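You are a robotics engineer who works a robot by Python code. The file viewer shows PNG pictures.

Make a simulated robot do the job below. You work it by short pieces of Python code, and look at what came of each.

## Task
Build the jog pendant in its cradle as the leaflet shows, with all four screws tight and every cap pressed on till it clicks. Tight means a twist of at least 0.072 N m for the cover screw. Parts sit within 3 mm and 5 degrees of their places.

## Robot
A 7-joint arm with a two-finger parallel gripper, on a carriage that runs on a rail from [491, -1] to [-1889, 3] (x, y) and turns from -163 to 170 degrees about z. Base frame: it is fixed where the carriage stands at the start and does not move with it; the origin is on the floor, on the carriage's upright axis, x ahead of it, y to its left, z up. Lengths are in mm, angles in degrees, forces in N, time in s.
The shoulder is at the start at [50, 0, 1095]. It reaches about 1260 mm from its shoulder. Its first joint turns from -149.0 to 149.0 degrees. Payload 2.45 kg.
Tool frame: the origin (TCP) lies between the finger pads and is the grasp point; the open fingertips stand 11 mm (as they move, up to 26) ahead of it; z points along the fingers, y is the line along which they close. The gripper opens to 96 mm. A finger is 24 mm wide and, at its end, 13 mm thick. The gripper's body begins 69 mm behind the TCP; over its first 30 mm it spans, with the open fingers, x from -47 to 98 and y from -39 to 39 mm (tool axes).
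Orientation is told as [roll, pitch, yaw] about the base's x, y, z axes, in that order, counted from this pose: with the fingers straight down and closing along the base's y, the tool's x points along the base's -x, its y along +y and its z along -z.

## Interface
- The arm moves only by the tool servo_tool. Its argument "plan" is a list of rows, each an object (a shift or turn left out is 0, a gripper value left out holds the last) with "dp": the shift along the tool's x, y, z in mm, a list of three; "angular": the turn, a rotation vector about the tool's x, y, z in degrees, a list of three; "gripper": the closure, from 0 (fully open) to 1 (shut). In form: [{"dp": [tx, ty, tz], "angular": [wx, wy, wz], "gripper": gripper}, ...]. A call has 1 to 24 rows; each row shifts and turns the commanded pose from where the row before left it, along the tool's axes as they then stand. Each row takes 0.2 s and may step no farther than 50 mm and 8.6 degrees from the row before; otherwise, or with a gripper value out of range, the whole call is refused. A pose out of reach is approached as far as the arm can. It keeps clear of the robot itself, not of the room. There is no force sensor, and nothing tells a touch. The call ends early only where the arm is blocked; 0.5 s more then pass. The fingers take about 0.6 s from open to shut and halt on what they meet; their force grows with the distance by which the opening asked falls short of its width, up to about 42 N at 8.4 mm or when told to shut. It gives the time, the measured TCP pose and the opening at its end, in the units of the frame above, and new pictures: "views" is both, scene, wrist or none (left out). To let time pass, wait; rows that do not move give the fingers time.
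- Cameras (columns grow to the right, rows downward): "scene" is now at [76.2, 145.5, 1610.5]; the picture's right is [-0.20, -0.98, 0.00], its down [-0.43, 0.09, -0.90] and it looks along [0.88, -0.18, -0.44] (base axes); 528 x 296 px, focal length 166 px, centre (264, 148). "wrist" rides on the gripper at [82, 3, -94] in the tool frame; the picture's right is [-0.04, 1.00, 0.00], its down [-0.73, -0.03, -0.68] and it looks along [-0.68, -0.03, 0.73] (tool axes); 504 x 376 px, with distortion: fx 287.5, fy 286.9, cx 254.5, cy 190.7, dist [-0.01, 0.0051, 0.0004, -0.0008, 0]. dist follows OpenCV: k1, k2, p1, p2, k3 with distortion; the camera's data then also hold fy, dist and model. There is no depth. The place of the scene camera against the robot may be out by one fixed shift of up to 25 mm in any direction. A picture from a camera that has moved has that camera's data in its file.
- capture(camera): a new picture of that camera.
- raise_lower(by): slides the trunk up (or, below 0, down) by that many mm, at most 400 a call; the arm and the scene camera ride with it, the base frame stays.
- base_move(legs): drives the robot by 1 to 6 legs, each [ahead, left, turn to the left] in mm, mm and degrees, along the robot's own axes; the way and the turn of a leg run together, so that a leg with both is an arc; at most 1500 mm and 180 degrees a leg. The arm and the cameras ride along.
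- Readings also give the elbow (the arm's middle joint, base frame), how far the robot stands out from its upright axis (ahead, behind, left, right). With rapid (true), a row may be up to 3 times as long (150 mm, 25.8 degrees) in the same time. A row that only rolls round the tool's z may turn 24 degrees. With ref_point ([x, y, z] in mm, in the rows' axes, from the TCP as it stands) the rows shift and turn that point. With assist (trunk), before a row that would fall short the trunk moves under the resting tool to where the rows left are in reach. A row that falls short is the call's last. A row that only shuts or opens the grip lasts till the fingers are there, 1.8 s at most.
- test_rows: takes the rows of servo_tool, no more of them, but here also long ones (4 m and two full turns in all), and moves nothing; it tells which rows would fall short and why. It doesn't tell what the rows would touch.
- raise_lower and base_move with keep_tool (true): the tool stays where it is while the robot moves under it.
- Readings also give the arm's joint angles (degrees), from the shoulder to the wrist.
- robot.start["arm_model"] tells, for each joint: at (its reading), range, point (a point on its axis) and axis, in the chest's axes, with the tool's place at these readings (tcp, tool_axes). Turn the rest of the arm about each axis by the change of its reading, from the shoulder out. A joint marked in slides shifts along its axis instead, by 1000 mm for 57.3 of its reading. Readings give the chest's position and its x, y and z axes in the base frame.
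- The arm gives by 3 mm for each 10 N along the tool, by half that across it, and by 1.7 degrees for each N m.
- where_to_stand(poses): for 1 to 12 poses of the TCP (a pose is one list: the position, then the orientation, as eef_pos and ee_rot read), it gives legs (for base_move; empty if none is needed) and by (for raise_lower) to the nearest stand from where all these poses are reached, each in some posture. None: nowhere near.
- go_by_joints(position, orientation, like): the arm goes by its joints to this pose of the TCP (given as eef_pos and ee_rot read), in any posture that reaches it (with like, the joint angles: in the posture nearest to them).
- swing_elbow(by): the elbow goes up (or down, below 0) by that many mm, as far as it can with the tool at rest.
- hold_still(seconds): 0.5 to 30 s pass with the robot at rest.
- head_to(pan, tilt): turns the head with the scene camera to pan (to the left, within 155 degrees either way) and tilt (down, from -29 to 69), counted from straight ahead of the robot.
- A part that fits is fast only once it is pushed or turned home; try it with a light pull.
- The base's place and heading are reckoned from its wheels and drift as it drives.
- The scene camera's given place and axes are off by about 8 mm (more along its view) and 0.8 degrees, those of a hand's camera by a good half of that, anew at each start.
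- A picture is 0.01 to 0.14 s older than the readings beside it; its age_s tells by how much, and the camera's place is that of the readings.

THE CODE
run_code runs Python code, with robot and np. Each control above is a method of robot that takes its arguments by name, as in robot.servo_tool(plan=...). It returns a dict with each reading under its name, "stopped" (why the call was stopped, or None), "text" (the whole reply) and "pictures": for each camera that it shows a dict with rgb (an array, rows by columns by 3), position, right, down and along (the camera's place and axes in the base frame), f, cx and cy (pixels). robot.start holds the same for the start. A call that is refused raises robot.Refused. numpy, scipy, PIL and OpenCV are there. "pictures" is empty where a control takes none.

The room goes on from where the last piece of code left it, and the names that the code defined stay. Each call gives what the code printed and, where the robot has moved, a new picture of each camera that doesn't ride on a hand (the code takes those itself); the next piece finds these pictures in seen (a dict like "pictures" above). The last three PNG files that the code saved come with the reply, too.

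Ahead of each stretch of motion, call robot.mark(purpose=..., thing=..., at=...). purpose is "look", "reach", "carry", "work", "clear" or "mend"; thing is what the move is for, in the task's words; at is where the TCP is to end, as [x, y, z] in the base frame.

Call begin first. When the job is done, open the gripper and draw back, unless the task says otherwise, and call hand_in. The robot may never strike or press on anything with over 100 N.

Request:
begin()

```text
The code runs in /workdir/runs/start0.
t: 0.0
eef_pos: [687.7, -61.0, 1117.0]
ee_rot: [0.0, 0.0, 0.0]
opening: 96.0
joint angles: [5.5, 110.5, 5.7, 7.0, 0.0, -110.5, -5.5]
elbow: [596.9, -51.6, 1295.5]
trunk travel left (down, up): [-600.0, 110.0]
robot x, y, heading: [-0.3, -0.5, 0.2]
stands out: [734.0, 2099.0, 298.0, 218.0]
chest position: [0.5, 0.9, 1095.5]
chest axes: [[1.0, 0.0, 0.0], [0.0, 1.0, 0.0], [0.0, 0.0, 1.0]]
head pan, tilt: [-11.4, 26.2]
at 0 s; pictures: scene
```

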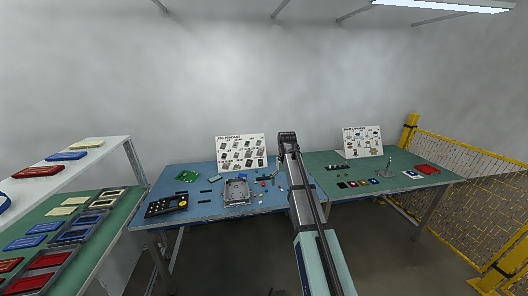

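```python
import json, pprint
s=robot.start
for k,v in s.items():
    if k not in('pictures',): print(k, v)
for k,v in s['pictures'].items():
    print(k,{a:(b if a!='rgb' else b.shape) for a,b in v.items()})
print([m for m in dir(robot) if not m.startswith('_')])
from PIL import Image
r=robot.capture(camera='wrist')
print(r['text'])
for k,v in r['pictures'].items():
    print(k,{a:(b if a!='rgb' else b.shape) for a,b in v.items()})
Image.fromarray(r['pictures']['wrist']['rgb']).resize((1008,752),Image.LANCZOS).save('w.png')
im=Image.fromarray(s['pictures']['scene']['rgb']).crop((120,110,340,250)).resize((1320,840),Image.LANCZOS); im.save('s.png')
```

```text
stopped None
text t: 0.0
eef_pos: [687.7, -61.0, 1117.0]
ee_rot: [0.0, 0.0, 0.0]
opening: 96.0
joint angles: [5.5, 110.5, 5.7, 7.0, 0.0, -110.5, -5.5]
elbow: [596.9, -51.6, 1295.5]
trunk travel left (down, up): [-600.0, 110.0]
robot x, y, heading: [-0.3, -0.5, 0.2]
stands out: [734.0, 2099.0, 298.0, 218.0]
chest position: [0.5, 0.9, 1095.5]
chest axes: [[1.0, 0.0, 0.0], [0.0, 1.0, 0.0], [0.0, 0.0, 1.0]]
head pan, tilt: [-11.4, 26.2]
t 0.0
eef_pos [687.7, -61.0, 1117.0]
ee_rot [0.0, 0.0, 0.0]
opening 96.0
joint angles [5.5, 110.5, 5.7, 7.0, 0.0, -110.5, -5.5]
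elbow [596.9, -51.6, 1295.5]
trunk travel left (down, up) [-600.0, 110.0]
robot x, y, heading [-0.3, -0.5, 0.2]
stands out [734.0, 2099.0, 298.0, 218.0]
chest position [0.5, 0.9, 1095.5]
chest axes [[1.0, 0.0, 0.0], [0.0, 1.0, 0.0], [0.0, 0.0, 1.0]]
head pan, tilt [-11.4, 26.2]
arm_model {'at': [5.49, 110.45, 5.75, 7.03, -0.01, -110.46, -5.48], 'range': [[-147.0, 147.0], [38.0, 138.0], [0.0, 17.0], [0.0, 17.0], [-164.0, 164.0], [-115.0, 115.0], [-172.0, 172.0]], 'point': [[50.0, 0.0, -130.0], [50.0, 0.0, 0.0], [460.6, -39.4, 153.9], [593.8, -52.2, 203.7], [593.8, -52.2, 203.7], [687.0, -61.2, 238.7], [687.0, -61.2, 173.7]], 'axis': [[0.0, 0.0, -1.0], [-0.0956, -0.9954, 0.0], [0.9327, -0.0896, 0.3495], [0.9327, -0.0896, 0.3495], [0.9327, -0.0896, 0.3495], [-0.0956, -0.9954, 0.0001], [-0.0001, -0.0001, -1.0]], 'slides': [False, False, True, True, False, False, False], 'tcp': [687.0, -61.2, 22.1], 'tool_axes': [[-1.0, 0.0001, 0.0001], [0.0001, 1.0, -0.0001], [-0.0001, -0.0001, -1.0]]}
scene {'position': array([  76.2,  145.5, 1610.5]), 'right': array([-0.198 , -0.9802,  0.    ]), 'down': array([-0.4321,  0.0873, -0.8976]), 'along': array([ 0.8798, -0.1777, -0.4408]), 'f': 166.3, 'cx': 264.0, 'cy': 148.0, 'age_s': 0.106, 'rgb': (296, 528, 3)}
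wrist {'position': array([ 604.3,  -56.4, 1208.4]), 'right': array([ 3.880e-02,  9.993e-01, -2.000e-04]), 'down': array([ 0.734 , -0.0284,  0.6785]), 'along': array([ 0.678 , -0.0265, -0.7346]), 'f': 287.5, 'cx': 254.5, 'cy': 190.7, 'fy': 286.9, 'dist': array([-0.01  ,  0.0051,  0.0004, -0.0008,  0.    ]), 'model': 'radial', 'age_s': 0.13, 'rgb': (376, 504, 3)}
['Refused', 'start']
taken
wrist {'position': array([ 604.3,  -56.4, 1208.4]), 'right': array([ 3.880e-02,  9.993e-01, -2.000e-04]), 'down': array([ 0.734 , -0.0284,  0.6785]), 'along': array([ 0.678 , -0.0265, -0.7346]), 'f': 287.5, 'cx': 254.5, 'cy': 190.7, 'fy': 286.9, 'dist': array([-0.01  ,  0.0051,  0.0004, -0.0008,  0.    ]), 'model': 'radial', 'age_s': 0.13, 'rgb': (376, 504, 3)}
at 0 s; pictures: w.png, s.png
```

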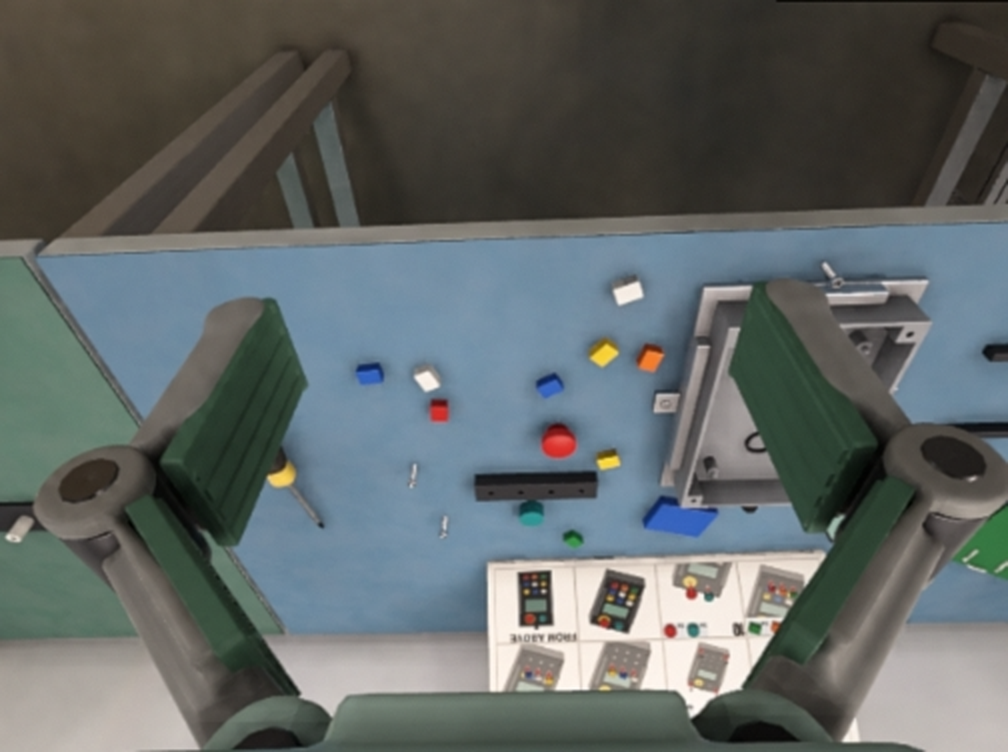

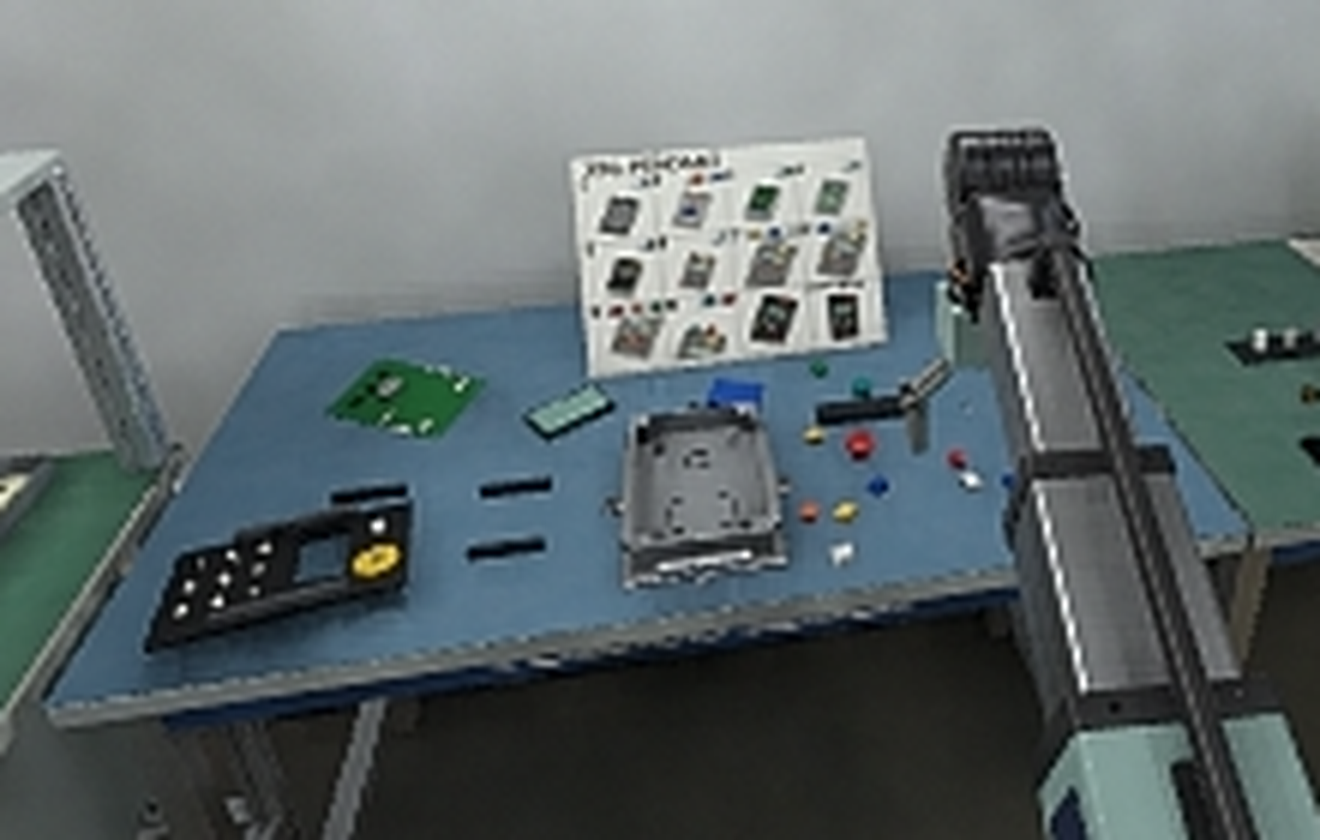

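```python
import numpy as np, cv2
from PIL import Image, ImageDraw
from scipy.spatial.transform import Rotation as Rot
np.set_printoptions(precision=2,suppress=True,linewidth=160)
R0=np.diag([-1.,1,-1])
def rpy2R(r): return Rot.from_euler('xyz',r,degrees=True).as_matrix()@R0
def R2rpy(R): return Rot.from_matrix(R@R0.T).as_euler('xyz',degrees=True)
def ray(c,u,v):
    if 'dist' in c:
        K=np.array([[c['f'],0,c['cx']],[0,c['fy'],c['cy']],[0,0,1]])
        x,y=cv2.undistortPoints(np.array([[[u,v]]],float),K,np.array(c['dist'],float))[0,0]
    else: x,y=(u-c['cx'])/c['f'],(v-c['cy'])/c['f']
    d=np.array(c['along'])+x*np.array(c['right'])+y*np.array(c['down'])
    return np.array(c['position'],float),d/np.linalg.norm(d)
def onz(c,u,v,z):
    o,d=ray(c,u,v); return o+d*(z-o[2])/d[2]
def proj(c,P):
    P=np.atleast_2d(np.array(P,float))-c['position']
    M=np.array([c['right'],c['down'],c['along']]); q=P@M.T
    x,y=q[:,0]/q[:,2],q[:,1]/q[:,2]
    if 'dist' in c:
        k1,k2,p1,p2,k3=c['dist']; r2=x*x+y*y; f=1+k1*r2+k2*r2*r2
        x,y=x*f+2*p1*x*y+p2*(r2+2*x*x),y*f+p1*(r2+2*y*y)+2*p2*x*y
    return np.stack([c['f']*x+c['cx'],c.get('fy',c['f'])*y+c['cy']],1)
def tri(obs):
    A=np.zeros((3,3));b=np.zeros(3);rs=[]
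    for c,u,v in obs:
        o,d=ray(c,u,v);M=np.eye(3)-np.outer(d,d);A+=M;b+=M@o;rs.append((o,M))
    p=np.linalg.solve(A,b); return p,[round(float(np.linalg.norm(M@(p-o))),2) for o,M in rs]
S0=robot.start['pictures']['scene']; W0=r['pictures']['wrist']
def sp(x,y): return (120+x/6-0.5,110+y/6-0.5)
for n,a,b in [('red',(860,443),(559,440)),('white',(842,552),(627,291)),('green',(820,369),(573,539)),('orange',(808,511),(650,358)),('leafL',(590,376),(826,551)),('leafR',(886,341),(487,562)),('blue',(737,393),(681,516))]:
    print(n,tri([(S0,*sp(*a)),(W0,b[0]/2-.5,b[1]/2-.5)]))
```

```text
red (array([971.28, -28.54, 889.54]), [3.93, 3.93])
white (array([835.53,  17.69, 866.83]), [0.71, 0.71])
green (array([1159.82,  -10.02,  867.47]), [4.15, 4.15])
orange (array([900.74,  42.58, 866.41]), [2.09, 2.09])
leafL (array([1216.53,  286.64,  857.09]), [5.37, 5.37])
leafR (array([1214.75, -109.31,  862.6 ]), [5.62, 5.62])
blue (array([1121.15,  101.01,  869.5 ]), [6.06, 6.06])
at 0 s; pictures: none, as the robot has not moved
```

```python
for n,a,b in [('p12',(843,317),(535,598)),('p8',(840,255),(535,668)),('p11',(773,319),(618,600)),('p7',(770,265),(622,668))]:
    print(n,tri([(S0,*sp(*a)),(W0,b[0]/2-.5,b[1]/2-.5)]))
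for n,a in [('cover',(280,575)),('pcb',(408,398)),('disp',(570,410)),('bar1',(370,493)),('bar2',(516,488)),('bar3',(506,549)),('cradle',(705,510)),('tblFL',(50,712)),('tblFR',(1250,530)),('tblBL',(280,332))]:
    print(n,onz(S0,*sp(*a),862))
for n,b in [('drv',(280,470)),('drvtip',(322,524)),('scr',(413,475)),('scr2',(444,526)),('scr3',(832,273)),('holder',(536,487))]:
    print(n,onz(W0,b[0]/2,b[1]/2,862))
for x in (1280,1300,1330):
    for a in [(570,157),(866,138)]:
        o,d=ray(S0,*sp(*a)); print(o+d*(x-o[0])/d[0])
print(robot.where_to_stand(poses=[[1170,-10,875,0,0,0],[800,130,875,0,0,0],[850,650,875,0,0,0],[1170,520,875,0,0,0],[1080,-320,875,0,0,0]])['text'])
```

```text
p12 (array([1241.72,  -54.29,  893.1 ]), [4.53, 4.53])
p8 (array([1316.79,  -60.35,  946.34]), [9.61, 9.61])
p11 (array([1247.2 ,   41.67,  896.41]), [5.85, 5.85])
p7 (array([1288.31,   40.09,  957.34]), [7.25, 7.25])
cover [921.53 573.54 862.  ]
pcb [1214.17  510.    862.  ]
disp [1147.31  306.84  862.  ]
bar1 [1033.24  514.45  862.  ]
bar2 [1009.78  356.68  862.  ]
bar3 [914.14 356.35 862.  ]
cradle [932.19 151.83 862.  ]
tblFL [790.53 717.03 862.  ]
tblFR [ 787.31 -411.08  862.  ]
tblBL [1417.25  719.6   862.  ]
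drv [1031.13 -292.43  862.  ]
drvtip [1123.38 -275.99  862.  ]
scr [1043.63 -166.31  862.  ]
scr2 [1132.07 -146.51  862.  ]
scr3 [829.18 161.33 862.  ]
holder [1067.29  -47.74  862.  ]
[1280.    278.91 1146.44]
[1280.    -96.31 1143.33]
[1300.    281.13 1138.73]
[1300.   -100.32 1135.57]
[1330.    284.45 1127.17]
[1330.   -106.35 1123.93]
legs: [[301.7, -0.5, 0.0]]
by: 0.0
at 0 s; pictures: scene
```

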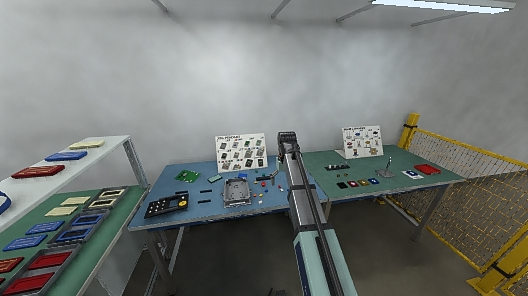

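```python
from scipy.spatial.transform import Slerp
CAMP=np.array([82,3,-94.])
ST={}
def upd(r):
    ST['p']=np.array(r['eef_pos'],float); ST['R']=rpy2R(r['ee_rot']); ST['r']=r
    return r
def show(r):
    print('t',r['t'],'pos',r['eef_pos'],'rot',r['ee_rot'],'open',r['opening'],'j',r['joint angles'],'STOP' if r['stopped'] else '',r['stopped'] or '')
def mkrows(p0,Ra,wps,step=40,astep=7.5):
    # wps: list of (pos,R,grip or None[,step])
    rows=[];p=p0.copy();R=Ra.copy()
    for w in wps:
        p1=np.array(w[0],float);R1=w[1] if w[1] is not None else R;g=w[2] if len(w)>2 else None
        st=w[3] if len(w)>3 else step
        rv=Rot.from_matrix(R.T@R1).as_rotvec();ang=np.degrees(np.linalg.norm(rv))
        n=max(1,int(np.ceil(max(np.linalg.norm(p1-p)/st,ang/astep)-1e-6)))
        pa=p.copy()
        for i in range(1,n+1):
            pn=pa+(p1-pa)*i/n
            row={'dp':[float(x) for x in R.T@(pn-p)],'angular':[float(x) for x in np.degrees(rv/n)]}
            if g is not None: row['gripper']=float(g)
            rows.append(row);p=pn;R=R@Rot.from_rotvec(rv/n).as_matrix()
    return rows,p,R
def go(wps,step=40,astep=7.5,views='none',quiet=False,fromcmd=False):
    p0,Ra=(ST['cp'],ST['cR']) if fromcmd else (ST['p'],ST['R'])
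    rows,p,R=mkrows(p0,Ra,wps,step,astep)
    for i in range(0,len(rows),24):
        kw={} if (views=='none' or i+24<len(rows)) else {'views':views}
        r=upd(robot.servo_tool(plan=rows[i:i+24],**kw))
        if r['stopped']: break
    ST['cp'],ST['cR']=p,R
    if not quiet or r['stopped']:
        show(r); print('  err',ST['p']-p,np.degrees(Rot.from_matrix(ST['R']@R.T).as_rotvec()))
    return r
PICS={}
def snap(name,scale=2,flip=True,save=True):
    c=robot.capture(camera='wrist')['pictures']['wrist']; c['tp']=ST['p'].copy(); c['tR']=ST['R'].copy(); PICS[name]=c
    if save: view(c,name+'.png',scale=scale,flip=flip)
    return c
def view(c,fn,box=None,scale=2,flip=False):
    im=Image.fromarray(c['rgb'])
    if box: im=im.crop(box)
    im=im.resize((int(im.width*scale),int(im.height*scale)),Image.BICUBIC)
    if flip: im=im.rotate(180)
    im.save(fn)
robot.mark(purpose='look',thing='leaflet',at=[1165,-5,1066])
r=upd(robot.base_move(legs=[[270,0,0]])); show(r); print(r['robot x, y, heading'],r['stands out'])
S1=r['pictures']['scene']
W1=snap('w1')
go([([1165,-5,1066],rpy2R([0,-16,0]))])
L1=snap('L1',scale=3)
```

```text
t 2.1 pos [956.4, -61.3, 1117.3] rot [0.0, 0.0, 0.0] open 96.0 j [5.5, 110.5, 5.7, 7.0, 0.0, -110.5, -5.5]  
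[269.2, -0.8, 0.1] [734.0, 2368.0, 299.0, 218.0]
t 3.9 pos [1164.8, -5.5, 1066.2] rot [0.1, -15.8, 0.0] open 96.0 j [0.4, 102.9, 9.3, 10.5, 0.1, -87.1, -0.3]  
  err [-0.2 -0.5  0.2] [0.1  0.2  0.03]
at 4 s; pictures: scene, w1.png, L1.png
```

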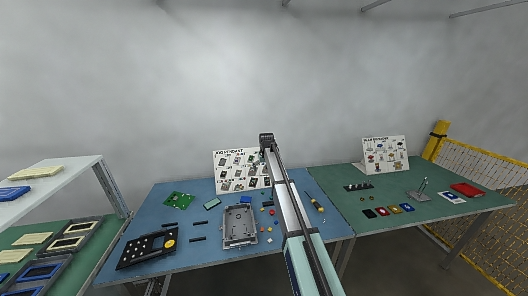

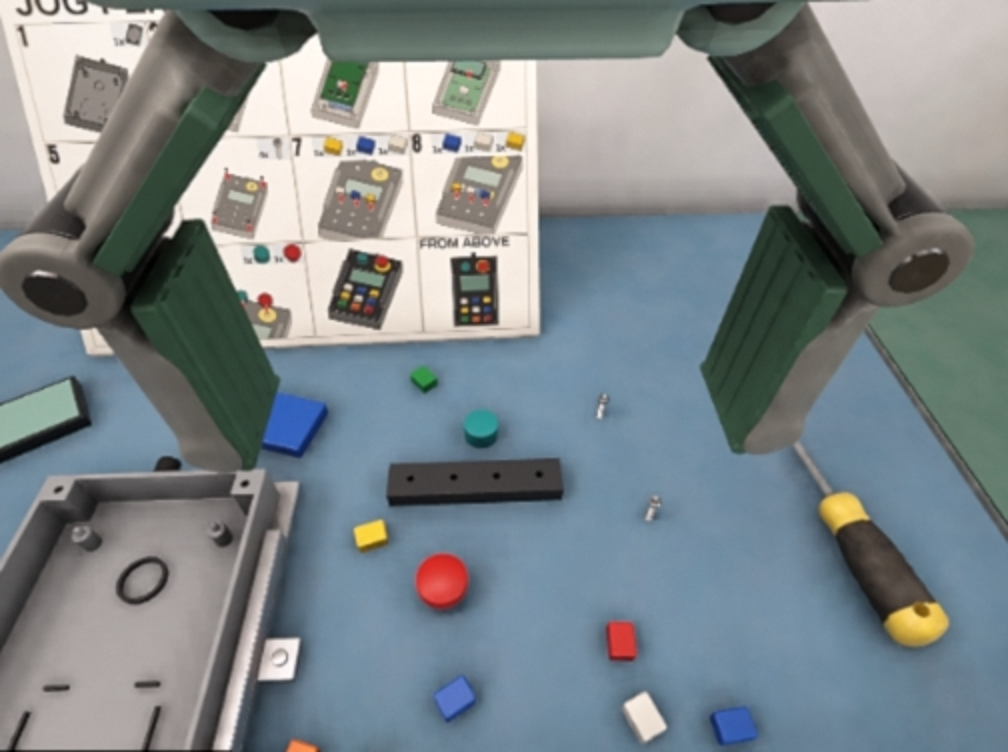

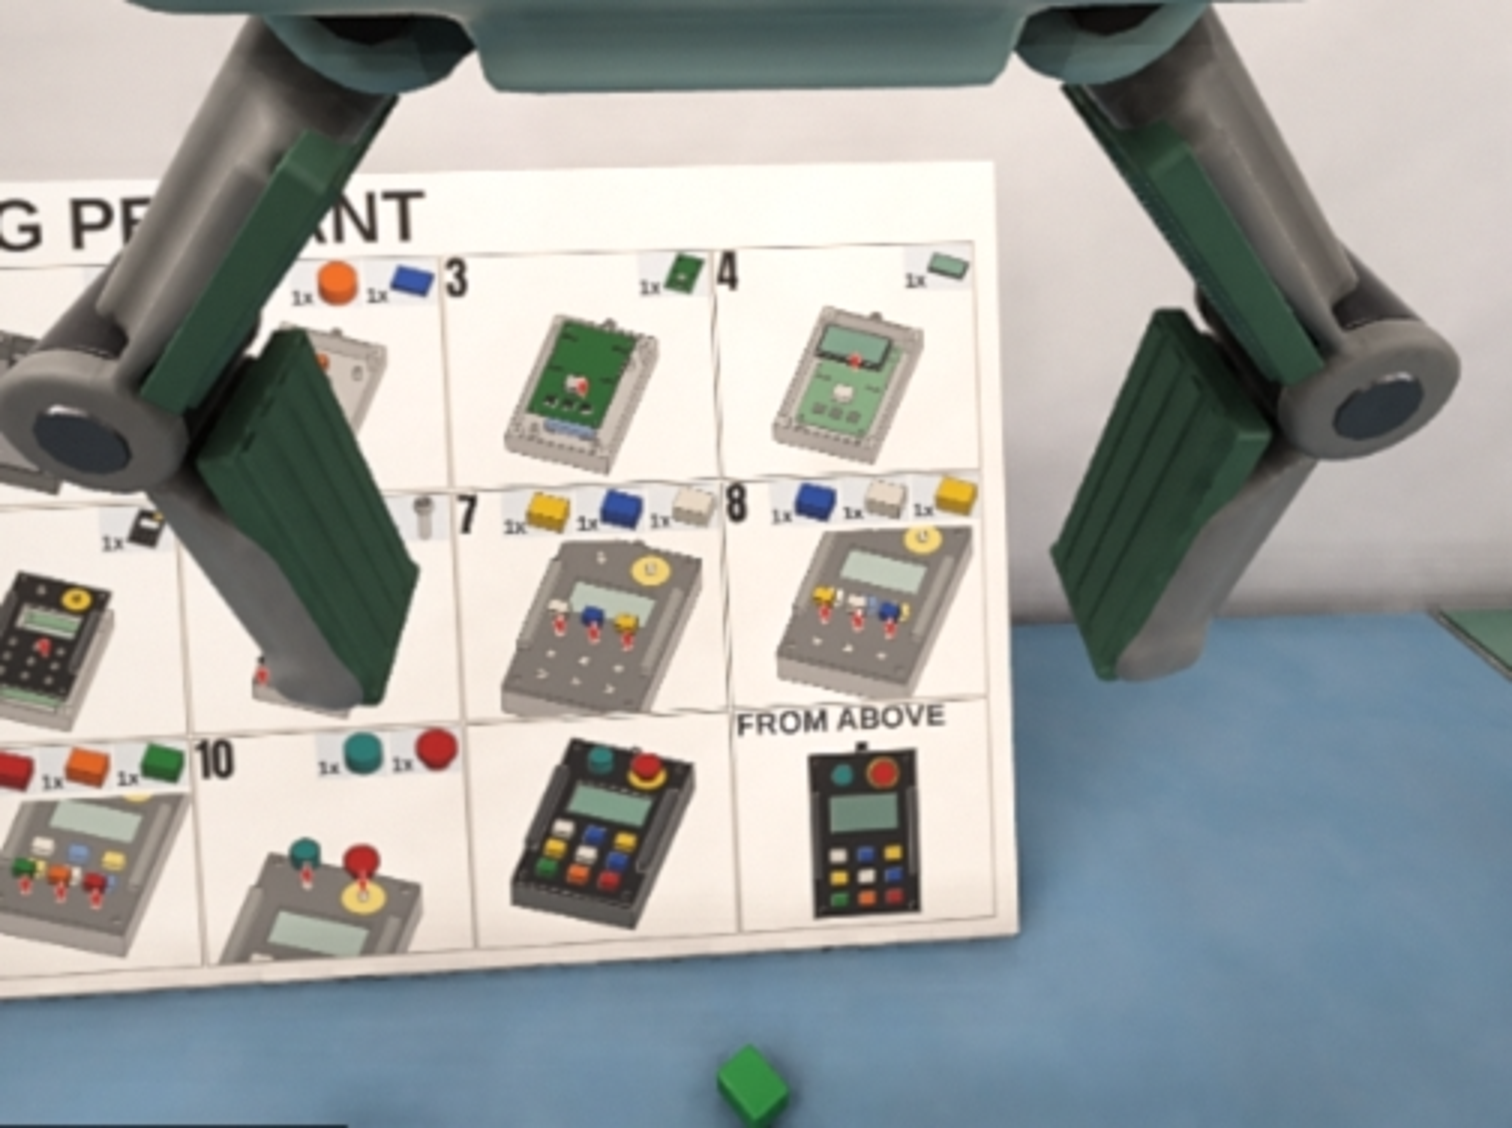

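```python
def F(x,y,s): # flipped+scaled picture px -> raw px
    return (504-x/s-0.5,376-y/s-0.5)
A=tri([(W1,*F(539,334,2)),(L1,*F(1019,934,3))]);print(A)
B=tri([(W1,*F(416,238,2)),(L1,*F(731,712,3))]);print(B)
C=tri([(W1,*F(410,132,2)),(L1,*F(724,479,3))]);print(C)
D=tri([(W1,*F(291,136,2)),(L1,*F(453,491,3))]);print(D)
print(tri([(W1,*F(424,376,2)),(L1,*F(752,1075,3)),(W0,573/2-.5,541/2-.5)]))
print(tri([(W1,*F(539,334,2)),(L1,*F(1019,934,3)),(W0,487/2-.5,562/2-.5)]))
view(L1,'a.png',box=(160,60,360,300),scale=5,flip=True)
```

```text
(array([1259.79, -110.22,  837.27]), [0.49, 0.49])
(array([1294.5 ,   -2.83,  923.04]), [0.1, 0.1])
(array([1336.97,   -2.98,  996.02]), [0.72, 0.72])
(array([1296.7 ,   80.36, 1013.9 ]), [0.41, 0.41])
(array([1215.5 ,   -5.11,  831.45]), [0.89, 0.88, 0.88])
(array([1265.87, -111.92,  829.  ]), [2.12, 1.23, 1.61])
at 4 s; pictures: a.png
```

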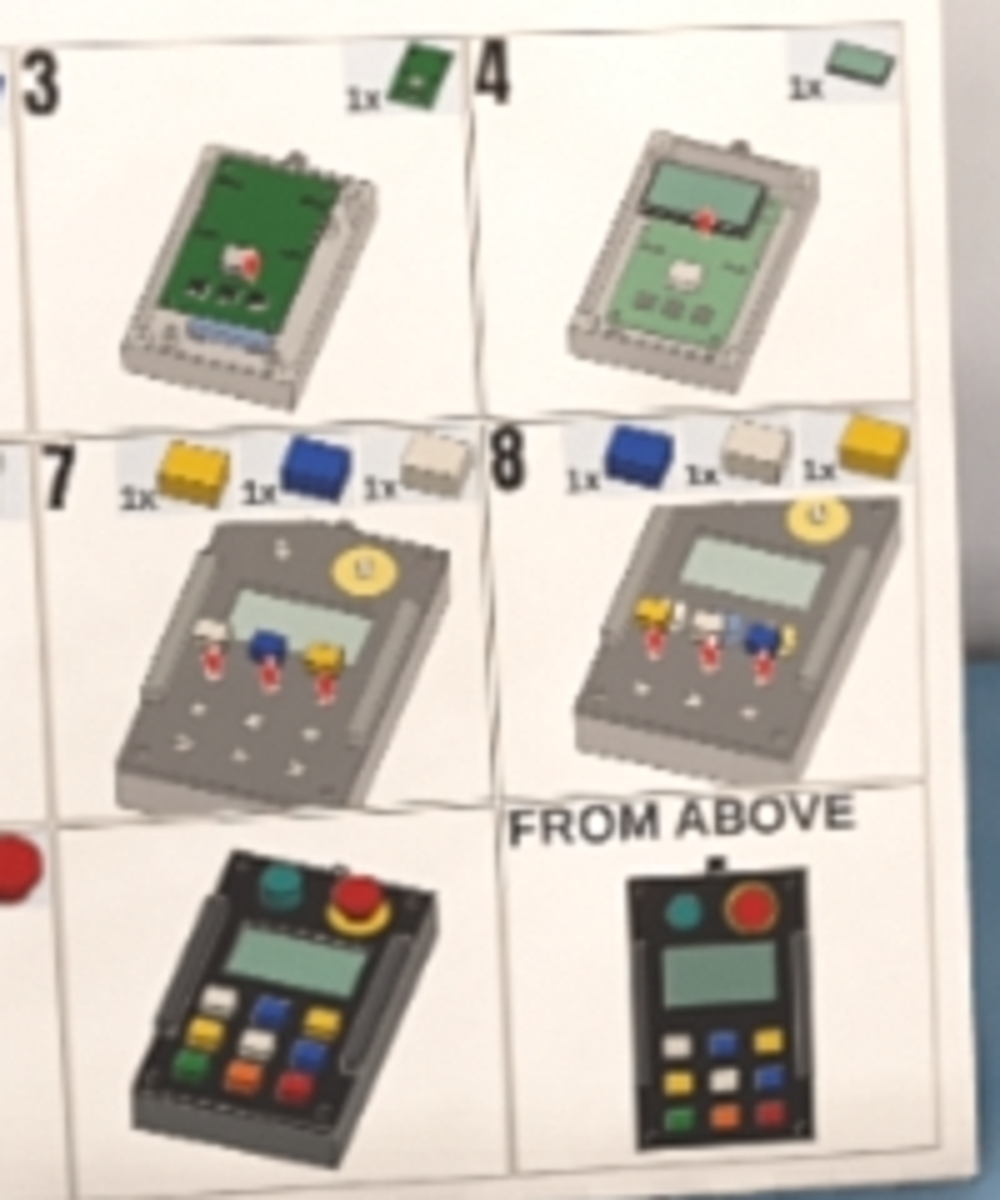

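```python
robot.mark(purpose='look',thing='leaflet',at=[1245,200,1056])
go([([1245,200,1056],rpy2R([0,-16,0]))])
L2=snap('L2',scale=3)
```

```text
t 5.6 pos [1246.3, 199.5, 1055.2] rot [-0.3, -16.3, -0.1] open 96.0 j [-13.1, 100.7, 12.2, 13.3, -4.0, -85.0, 13.0]  
  err [ 1.3 -0.5 -0.8] [-0.29 -0.3  -0.18]
at 6 s; pictures: scene, L2.png
```

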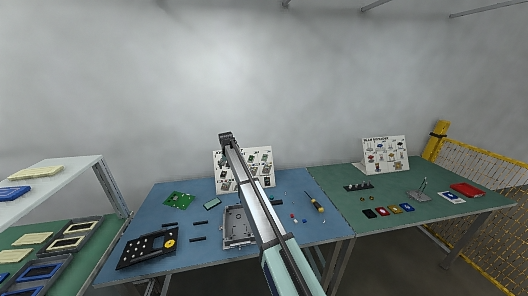

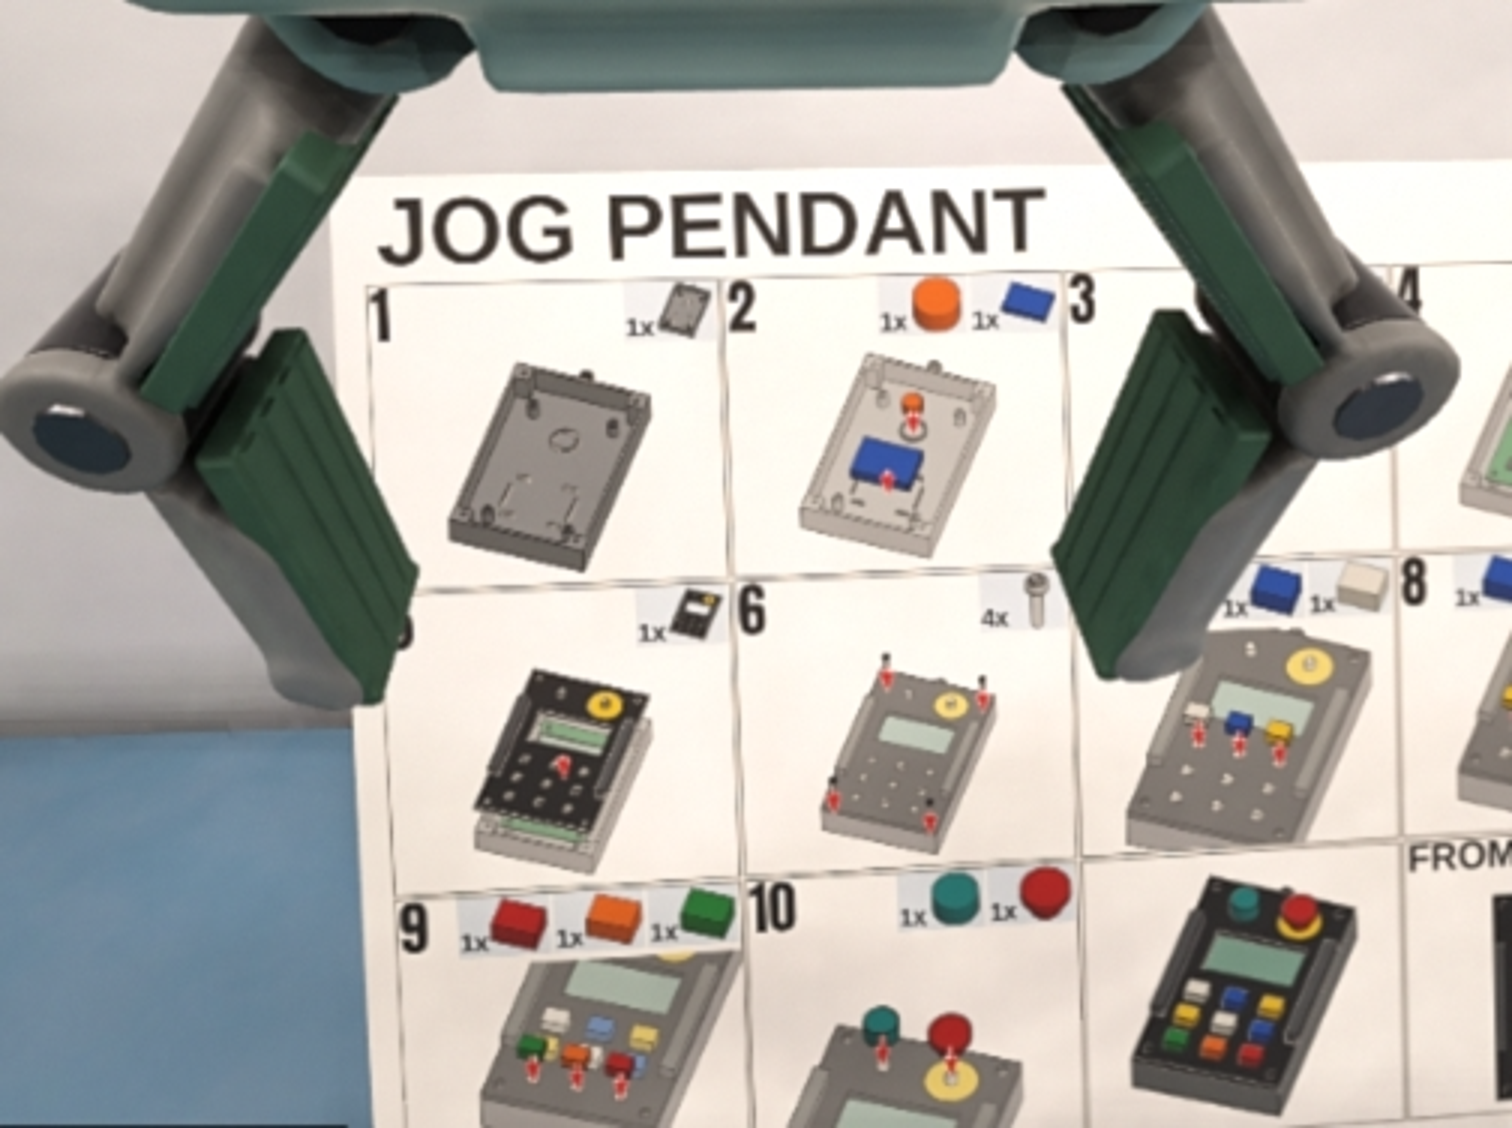

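```python
view(S1,'a.png',box=(100,165,360,285),scale=6)
view(seen['scene'],'b.png',box=(100,165,360,285),scale=6)
view(L2,'c.png',box=(145,80,385,290),scale=5,flip=True)
```

```text
at 6 s; pictures: a.png, b.png, c.png
```

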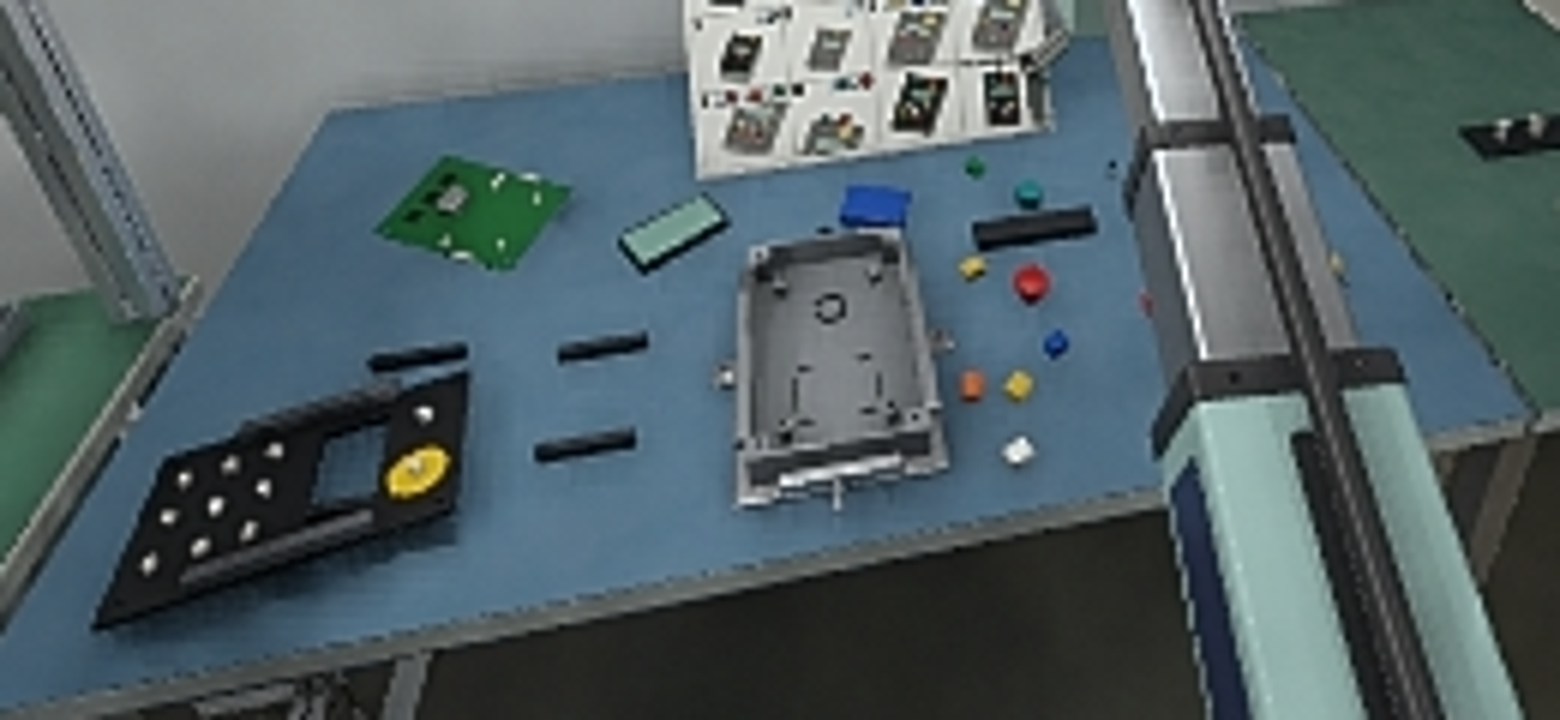

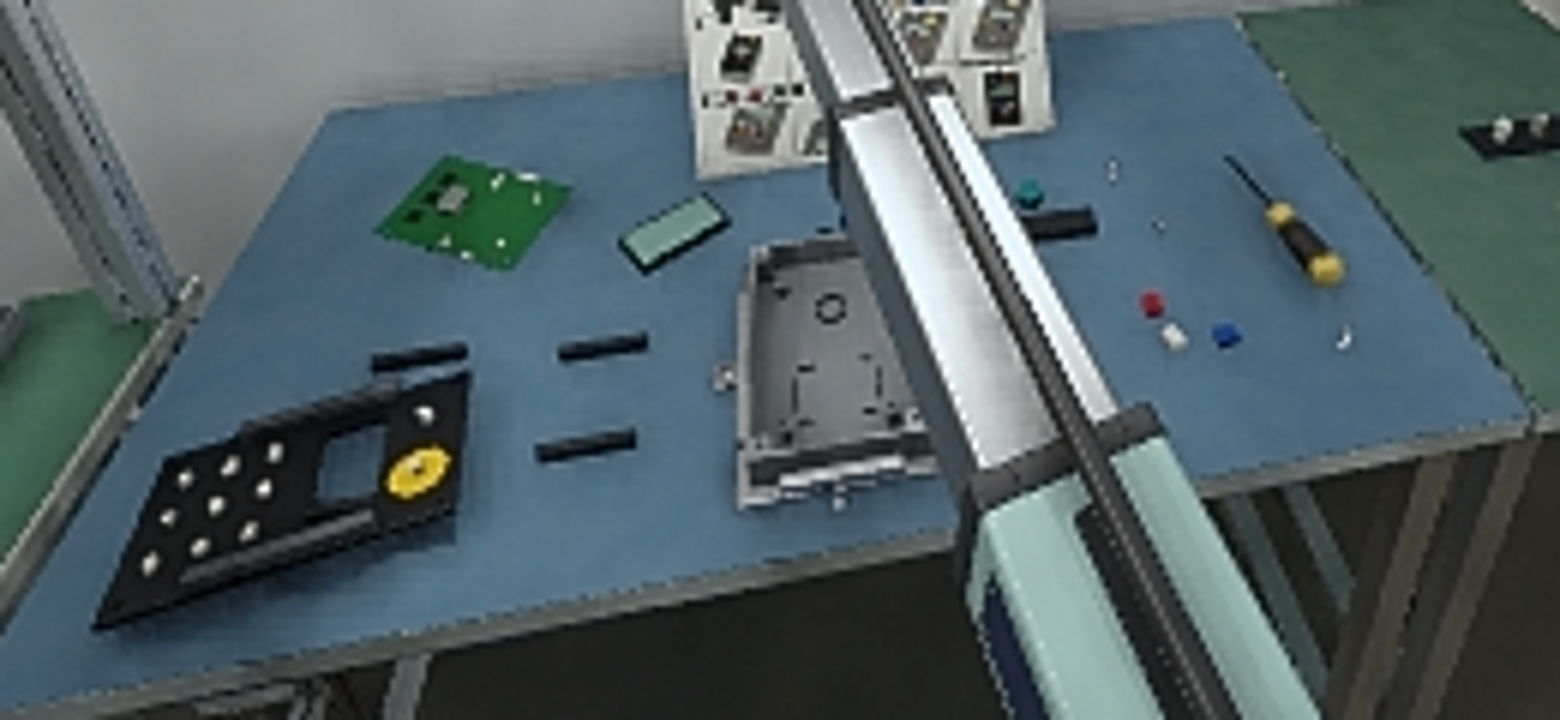

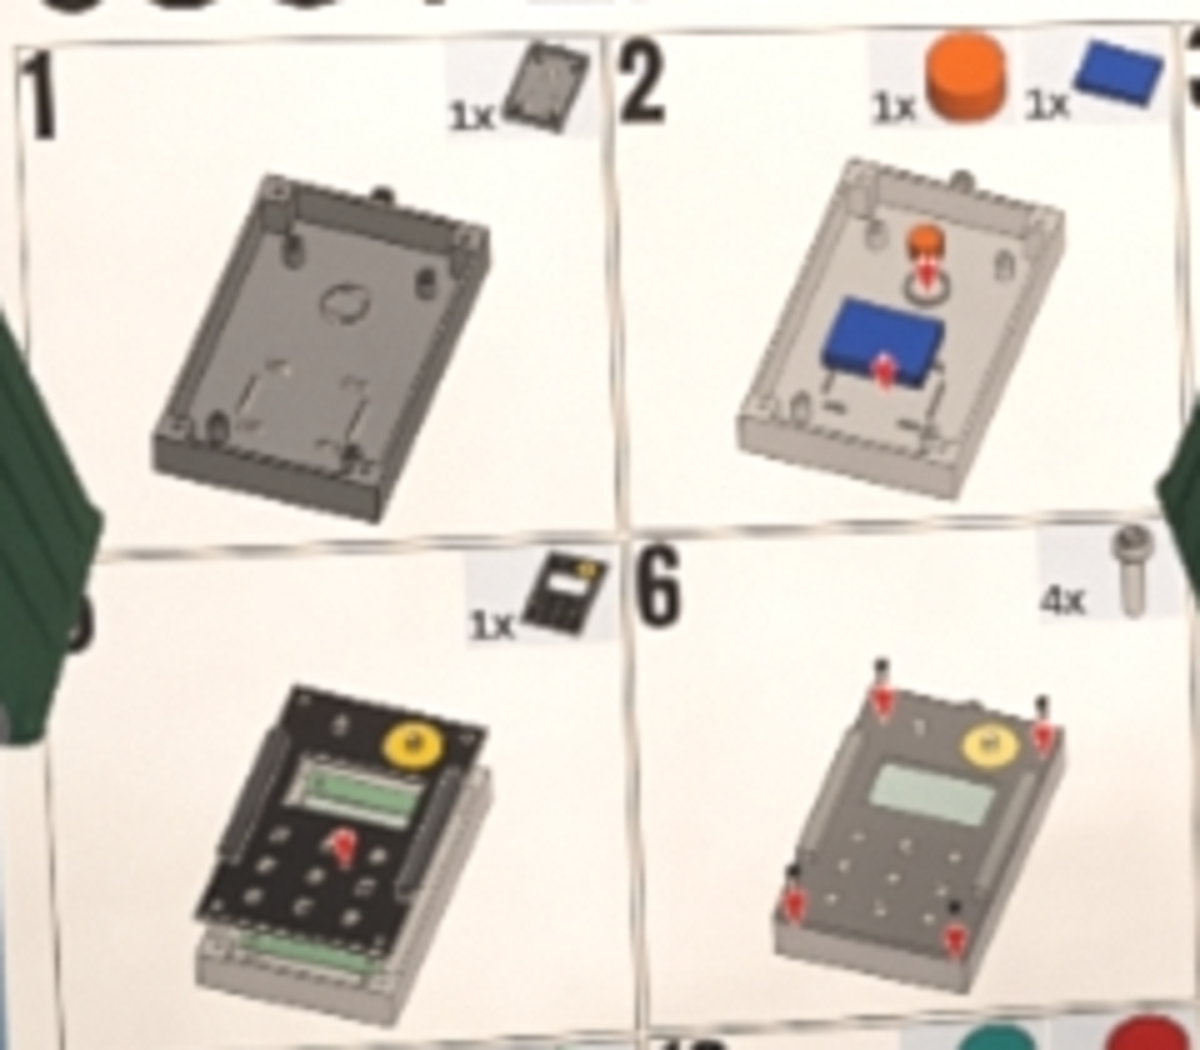

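```python
def sq(x,y): return (100+x/6-0.5,165+y/6-0.5)
pts={'green':((424,376),(573,537),(975,165)),'teal':((481,423),(531,516),(1028,191)),'red':((441,578),(559,442),(1031,282)),'yel':((371,532),(608,461),(972,265)),'blue':((454,695),(549,386),(1056,342)),
 'h1':((411,478),(582,492),None),'h4':((539,474),(487,495),None),'bolt':((280,657),(665,403),(938,341)),'holeFR':((243,482),(694,500),None)}
for n,(a,b,c) in pts.items():
    p,e=tri([(W1,*F(*a,2)),(W0,b[0]/2-.5,b[1]/2-.5)])
    print(n,p,e, None if c is None else onz(S1,*sq(*c),p[2])-p)
for n,a in [('coverA',(470,372)),('coverB',(458,510)),('coverC',(93,630)),('coverD',(168,460)),('pcb',(472,212)),('disp',(674,232)),('bar1',(418,357)),('bar2',(603,348)),('bar3',(585,445)),('scr3',(838,492)),('scr4',(1343,338))]:
    print(n,onz(S1,*sq(*a),830))
for nm,c in [('S0',S0),('S1',S1),('S2',seen['scene'])]:
    hsv=cv2.cvtColor(c['rgb'],cv2.COLOR_RGB2HSV)
    m=((hsv[...,0]>5)&(hsv[...,0]<17)&(hsv[...,1]>120)&(hsv[...,2]>90)).astype(np.uint8)
    n,l,st,ce=cv2.connectedComponentsWithStats(m); print(nm,[(np.round(ce[i]).tolist(),int(st[i,4])) for i in range(1,n)])
view(S1,'a.png',scale=3)
```

```text
green [1231.28   -2.64  815.39] [0.01, 0.01] [ 13.33 -19.13   0.  ]
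teal [1164.62  -54.24  828.48] [0.11, 0.11] [ 11.44 -14.77  -0.  ]
red [1031.64  -25.06  833.75] [0.11, 0.11] [ 12.91 -15.27   0.  ]
yel [1069.83   26.55  827.96] [0.1, 0.1] [ 13.37 -14.48  -0.  ]
blue [962.83 -34.54 826.28] [0.34, 0.34] [ 13.96 -13.56   0.  ]
h1 [1107.24   -0.21  838.64] [0.84, 0.84] None
h4 [1105.67  -98.64  840.74] [1.78, 1.78] None
bolt [987.72  73.7  827.48] [0.19, 0.19] [ 11.06 -13.33   0.  ]
holeFR [1092.87  111.54  862.83] [0.65, 0.65] None
coverA [1047.2   480.74  830.  ]
coverB [913.73 457.49 830.  ]
coverC [872.21 689.32 830.  ]
coverD [1006.24  704.22  830.  ]
pcb [1262.06  530.39  830.  ]
disp [1188.32  313.28  830.  ]
bar1 [1073.73  531.68  830.  ]
bar2 [1050.42  366.46  830.  ]
bar3 [951.99 367.69 830.  ]
scr3 [869.05 161.93 830.  ]
scr4 [ 924.93 -312.21  830.  ]
S0 [([54.0, 167.0], 3), ([32.0, 169.0], 8), ([39.0, 168.0], 1), ([41.0, 168.0], 1), ([44.0, 168.0], 2), ([32.0, 171.0], 6), ([43.0, 170.0], 11), ([20.0, 172.0], 1), ([22.0, 172.0], 2), ([11.0, 261.0], 9), ([4.0, 262.0], 2), ([1.0, 265.0], 4), ([6.0, 266.0], 6), ([2.0, 268.0], 2)]
S1 [([262.0, 229.0], 7)]
S2 []
at 6 s; pictures: a.png
```

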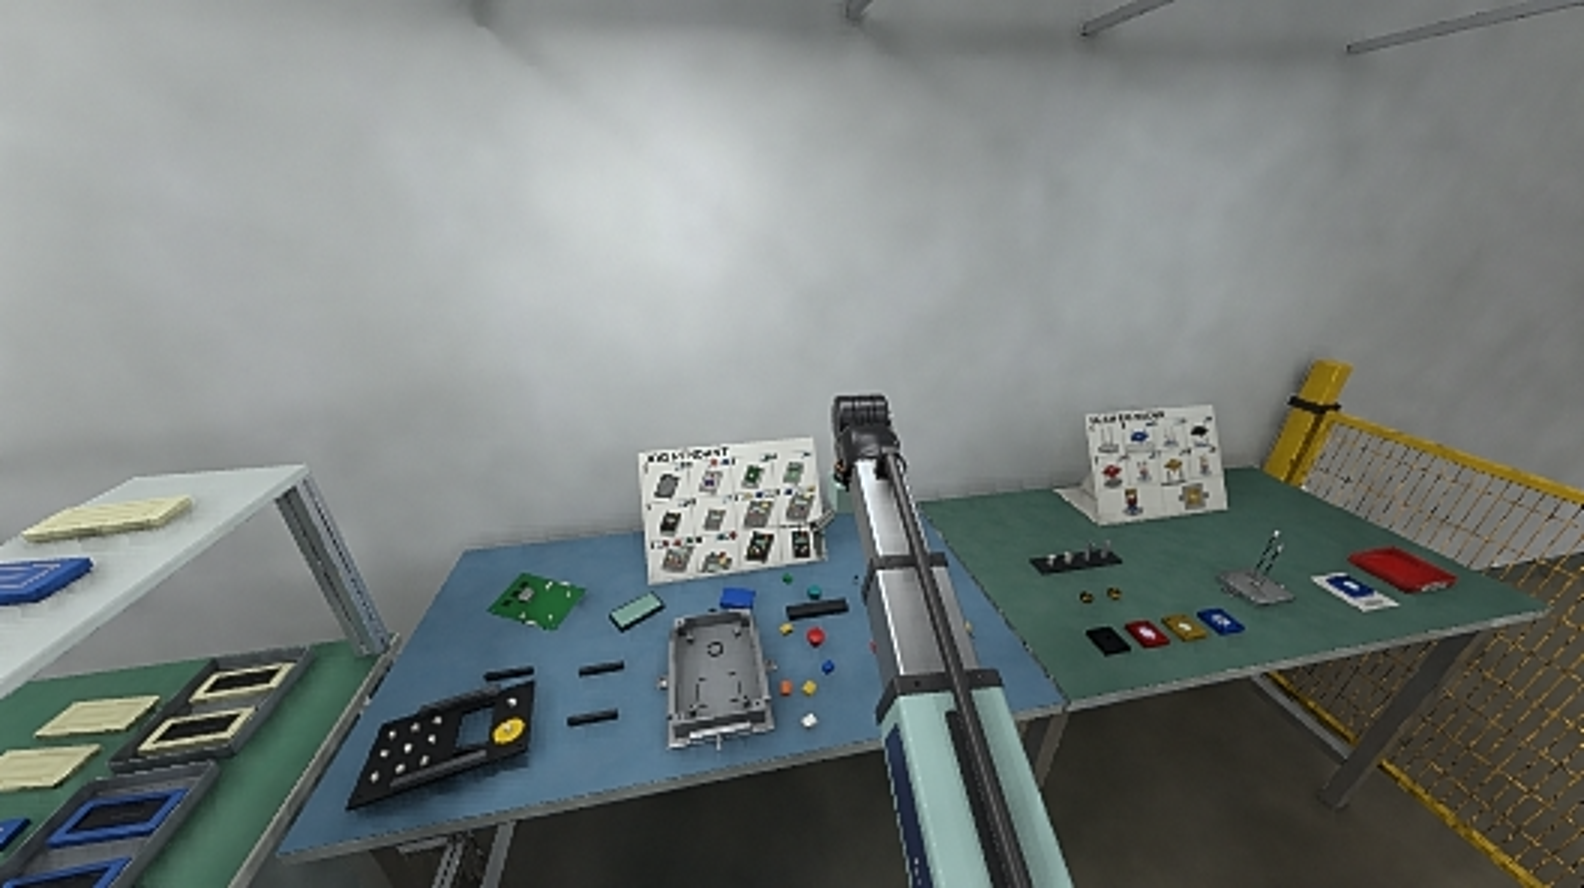

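```python
robot.mark(purpose='look',thing='orange cylinder',at=[1090,260,1000])
go([([1090,260,1000],rpy2R([0,10,0]))])
V1=snap('V1',scale=3)
```

```text
t 7.1 pos [1088.6, 261.0, 1001.1] rot [0.0, 10.1, 0.0] open 96.0 j [-18.0, 98.0, 10.8, 11.9, 3.2, -107.6, 18.6]  
  err [-1.4  1.   1.1] [-0.   0.1 -0. ]
at 7 s; pictures: scene, V1.png
```

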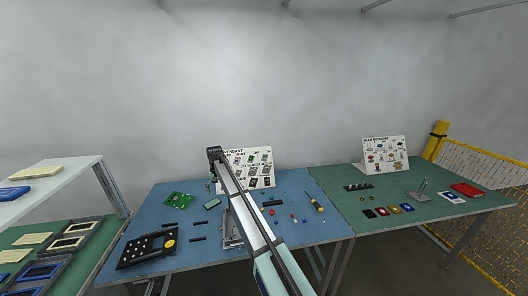

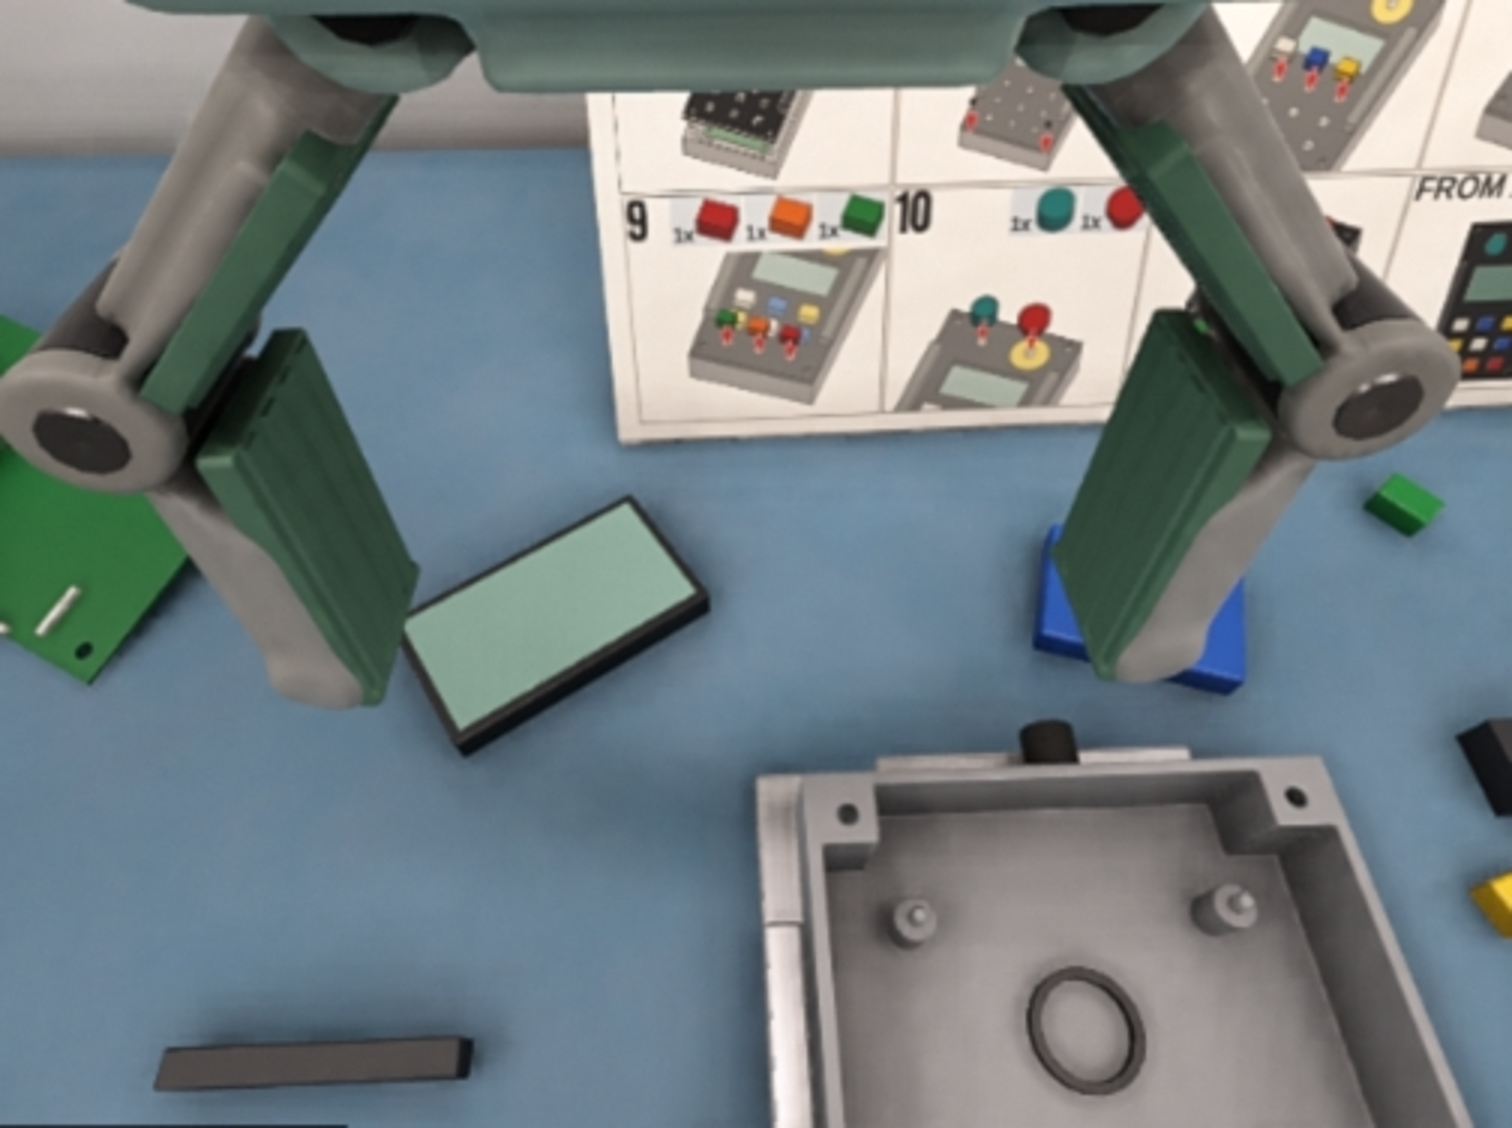

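```python
robot.mark(purpose='look',thing='cover',at=[830,545,985])
go([([830,545,985],rpy2R([0,0,5]))])
V2=snap('V2',scale=3)
```

```text
t 10.4 pos [827.9, 543.4, 987.1] rot [0.2, 0.0, 4.8] open 96.0 j [-46.8, 98.2, 7.9, 8.9, 0.1, -98.1, 42.0]  
  err [-2.1 -1.6  2.1] [ 0.2   0.02 -0.2 ]
at 10 s; pictures: scene, V2.png
```

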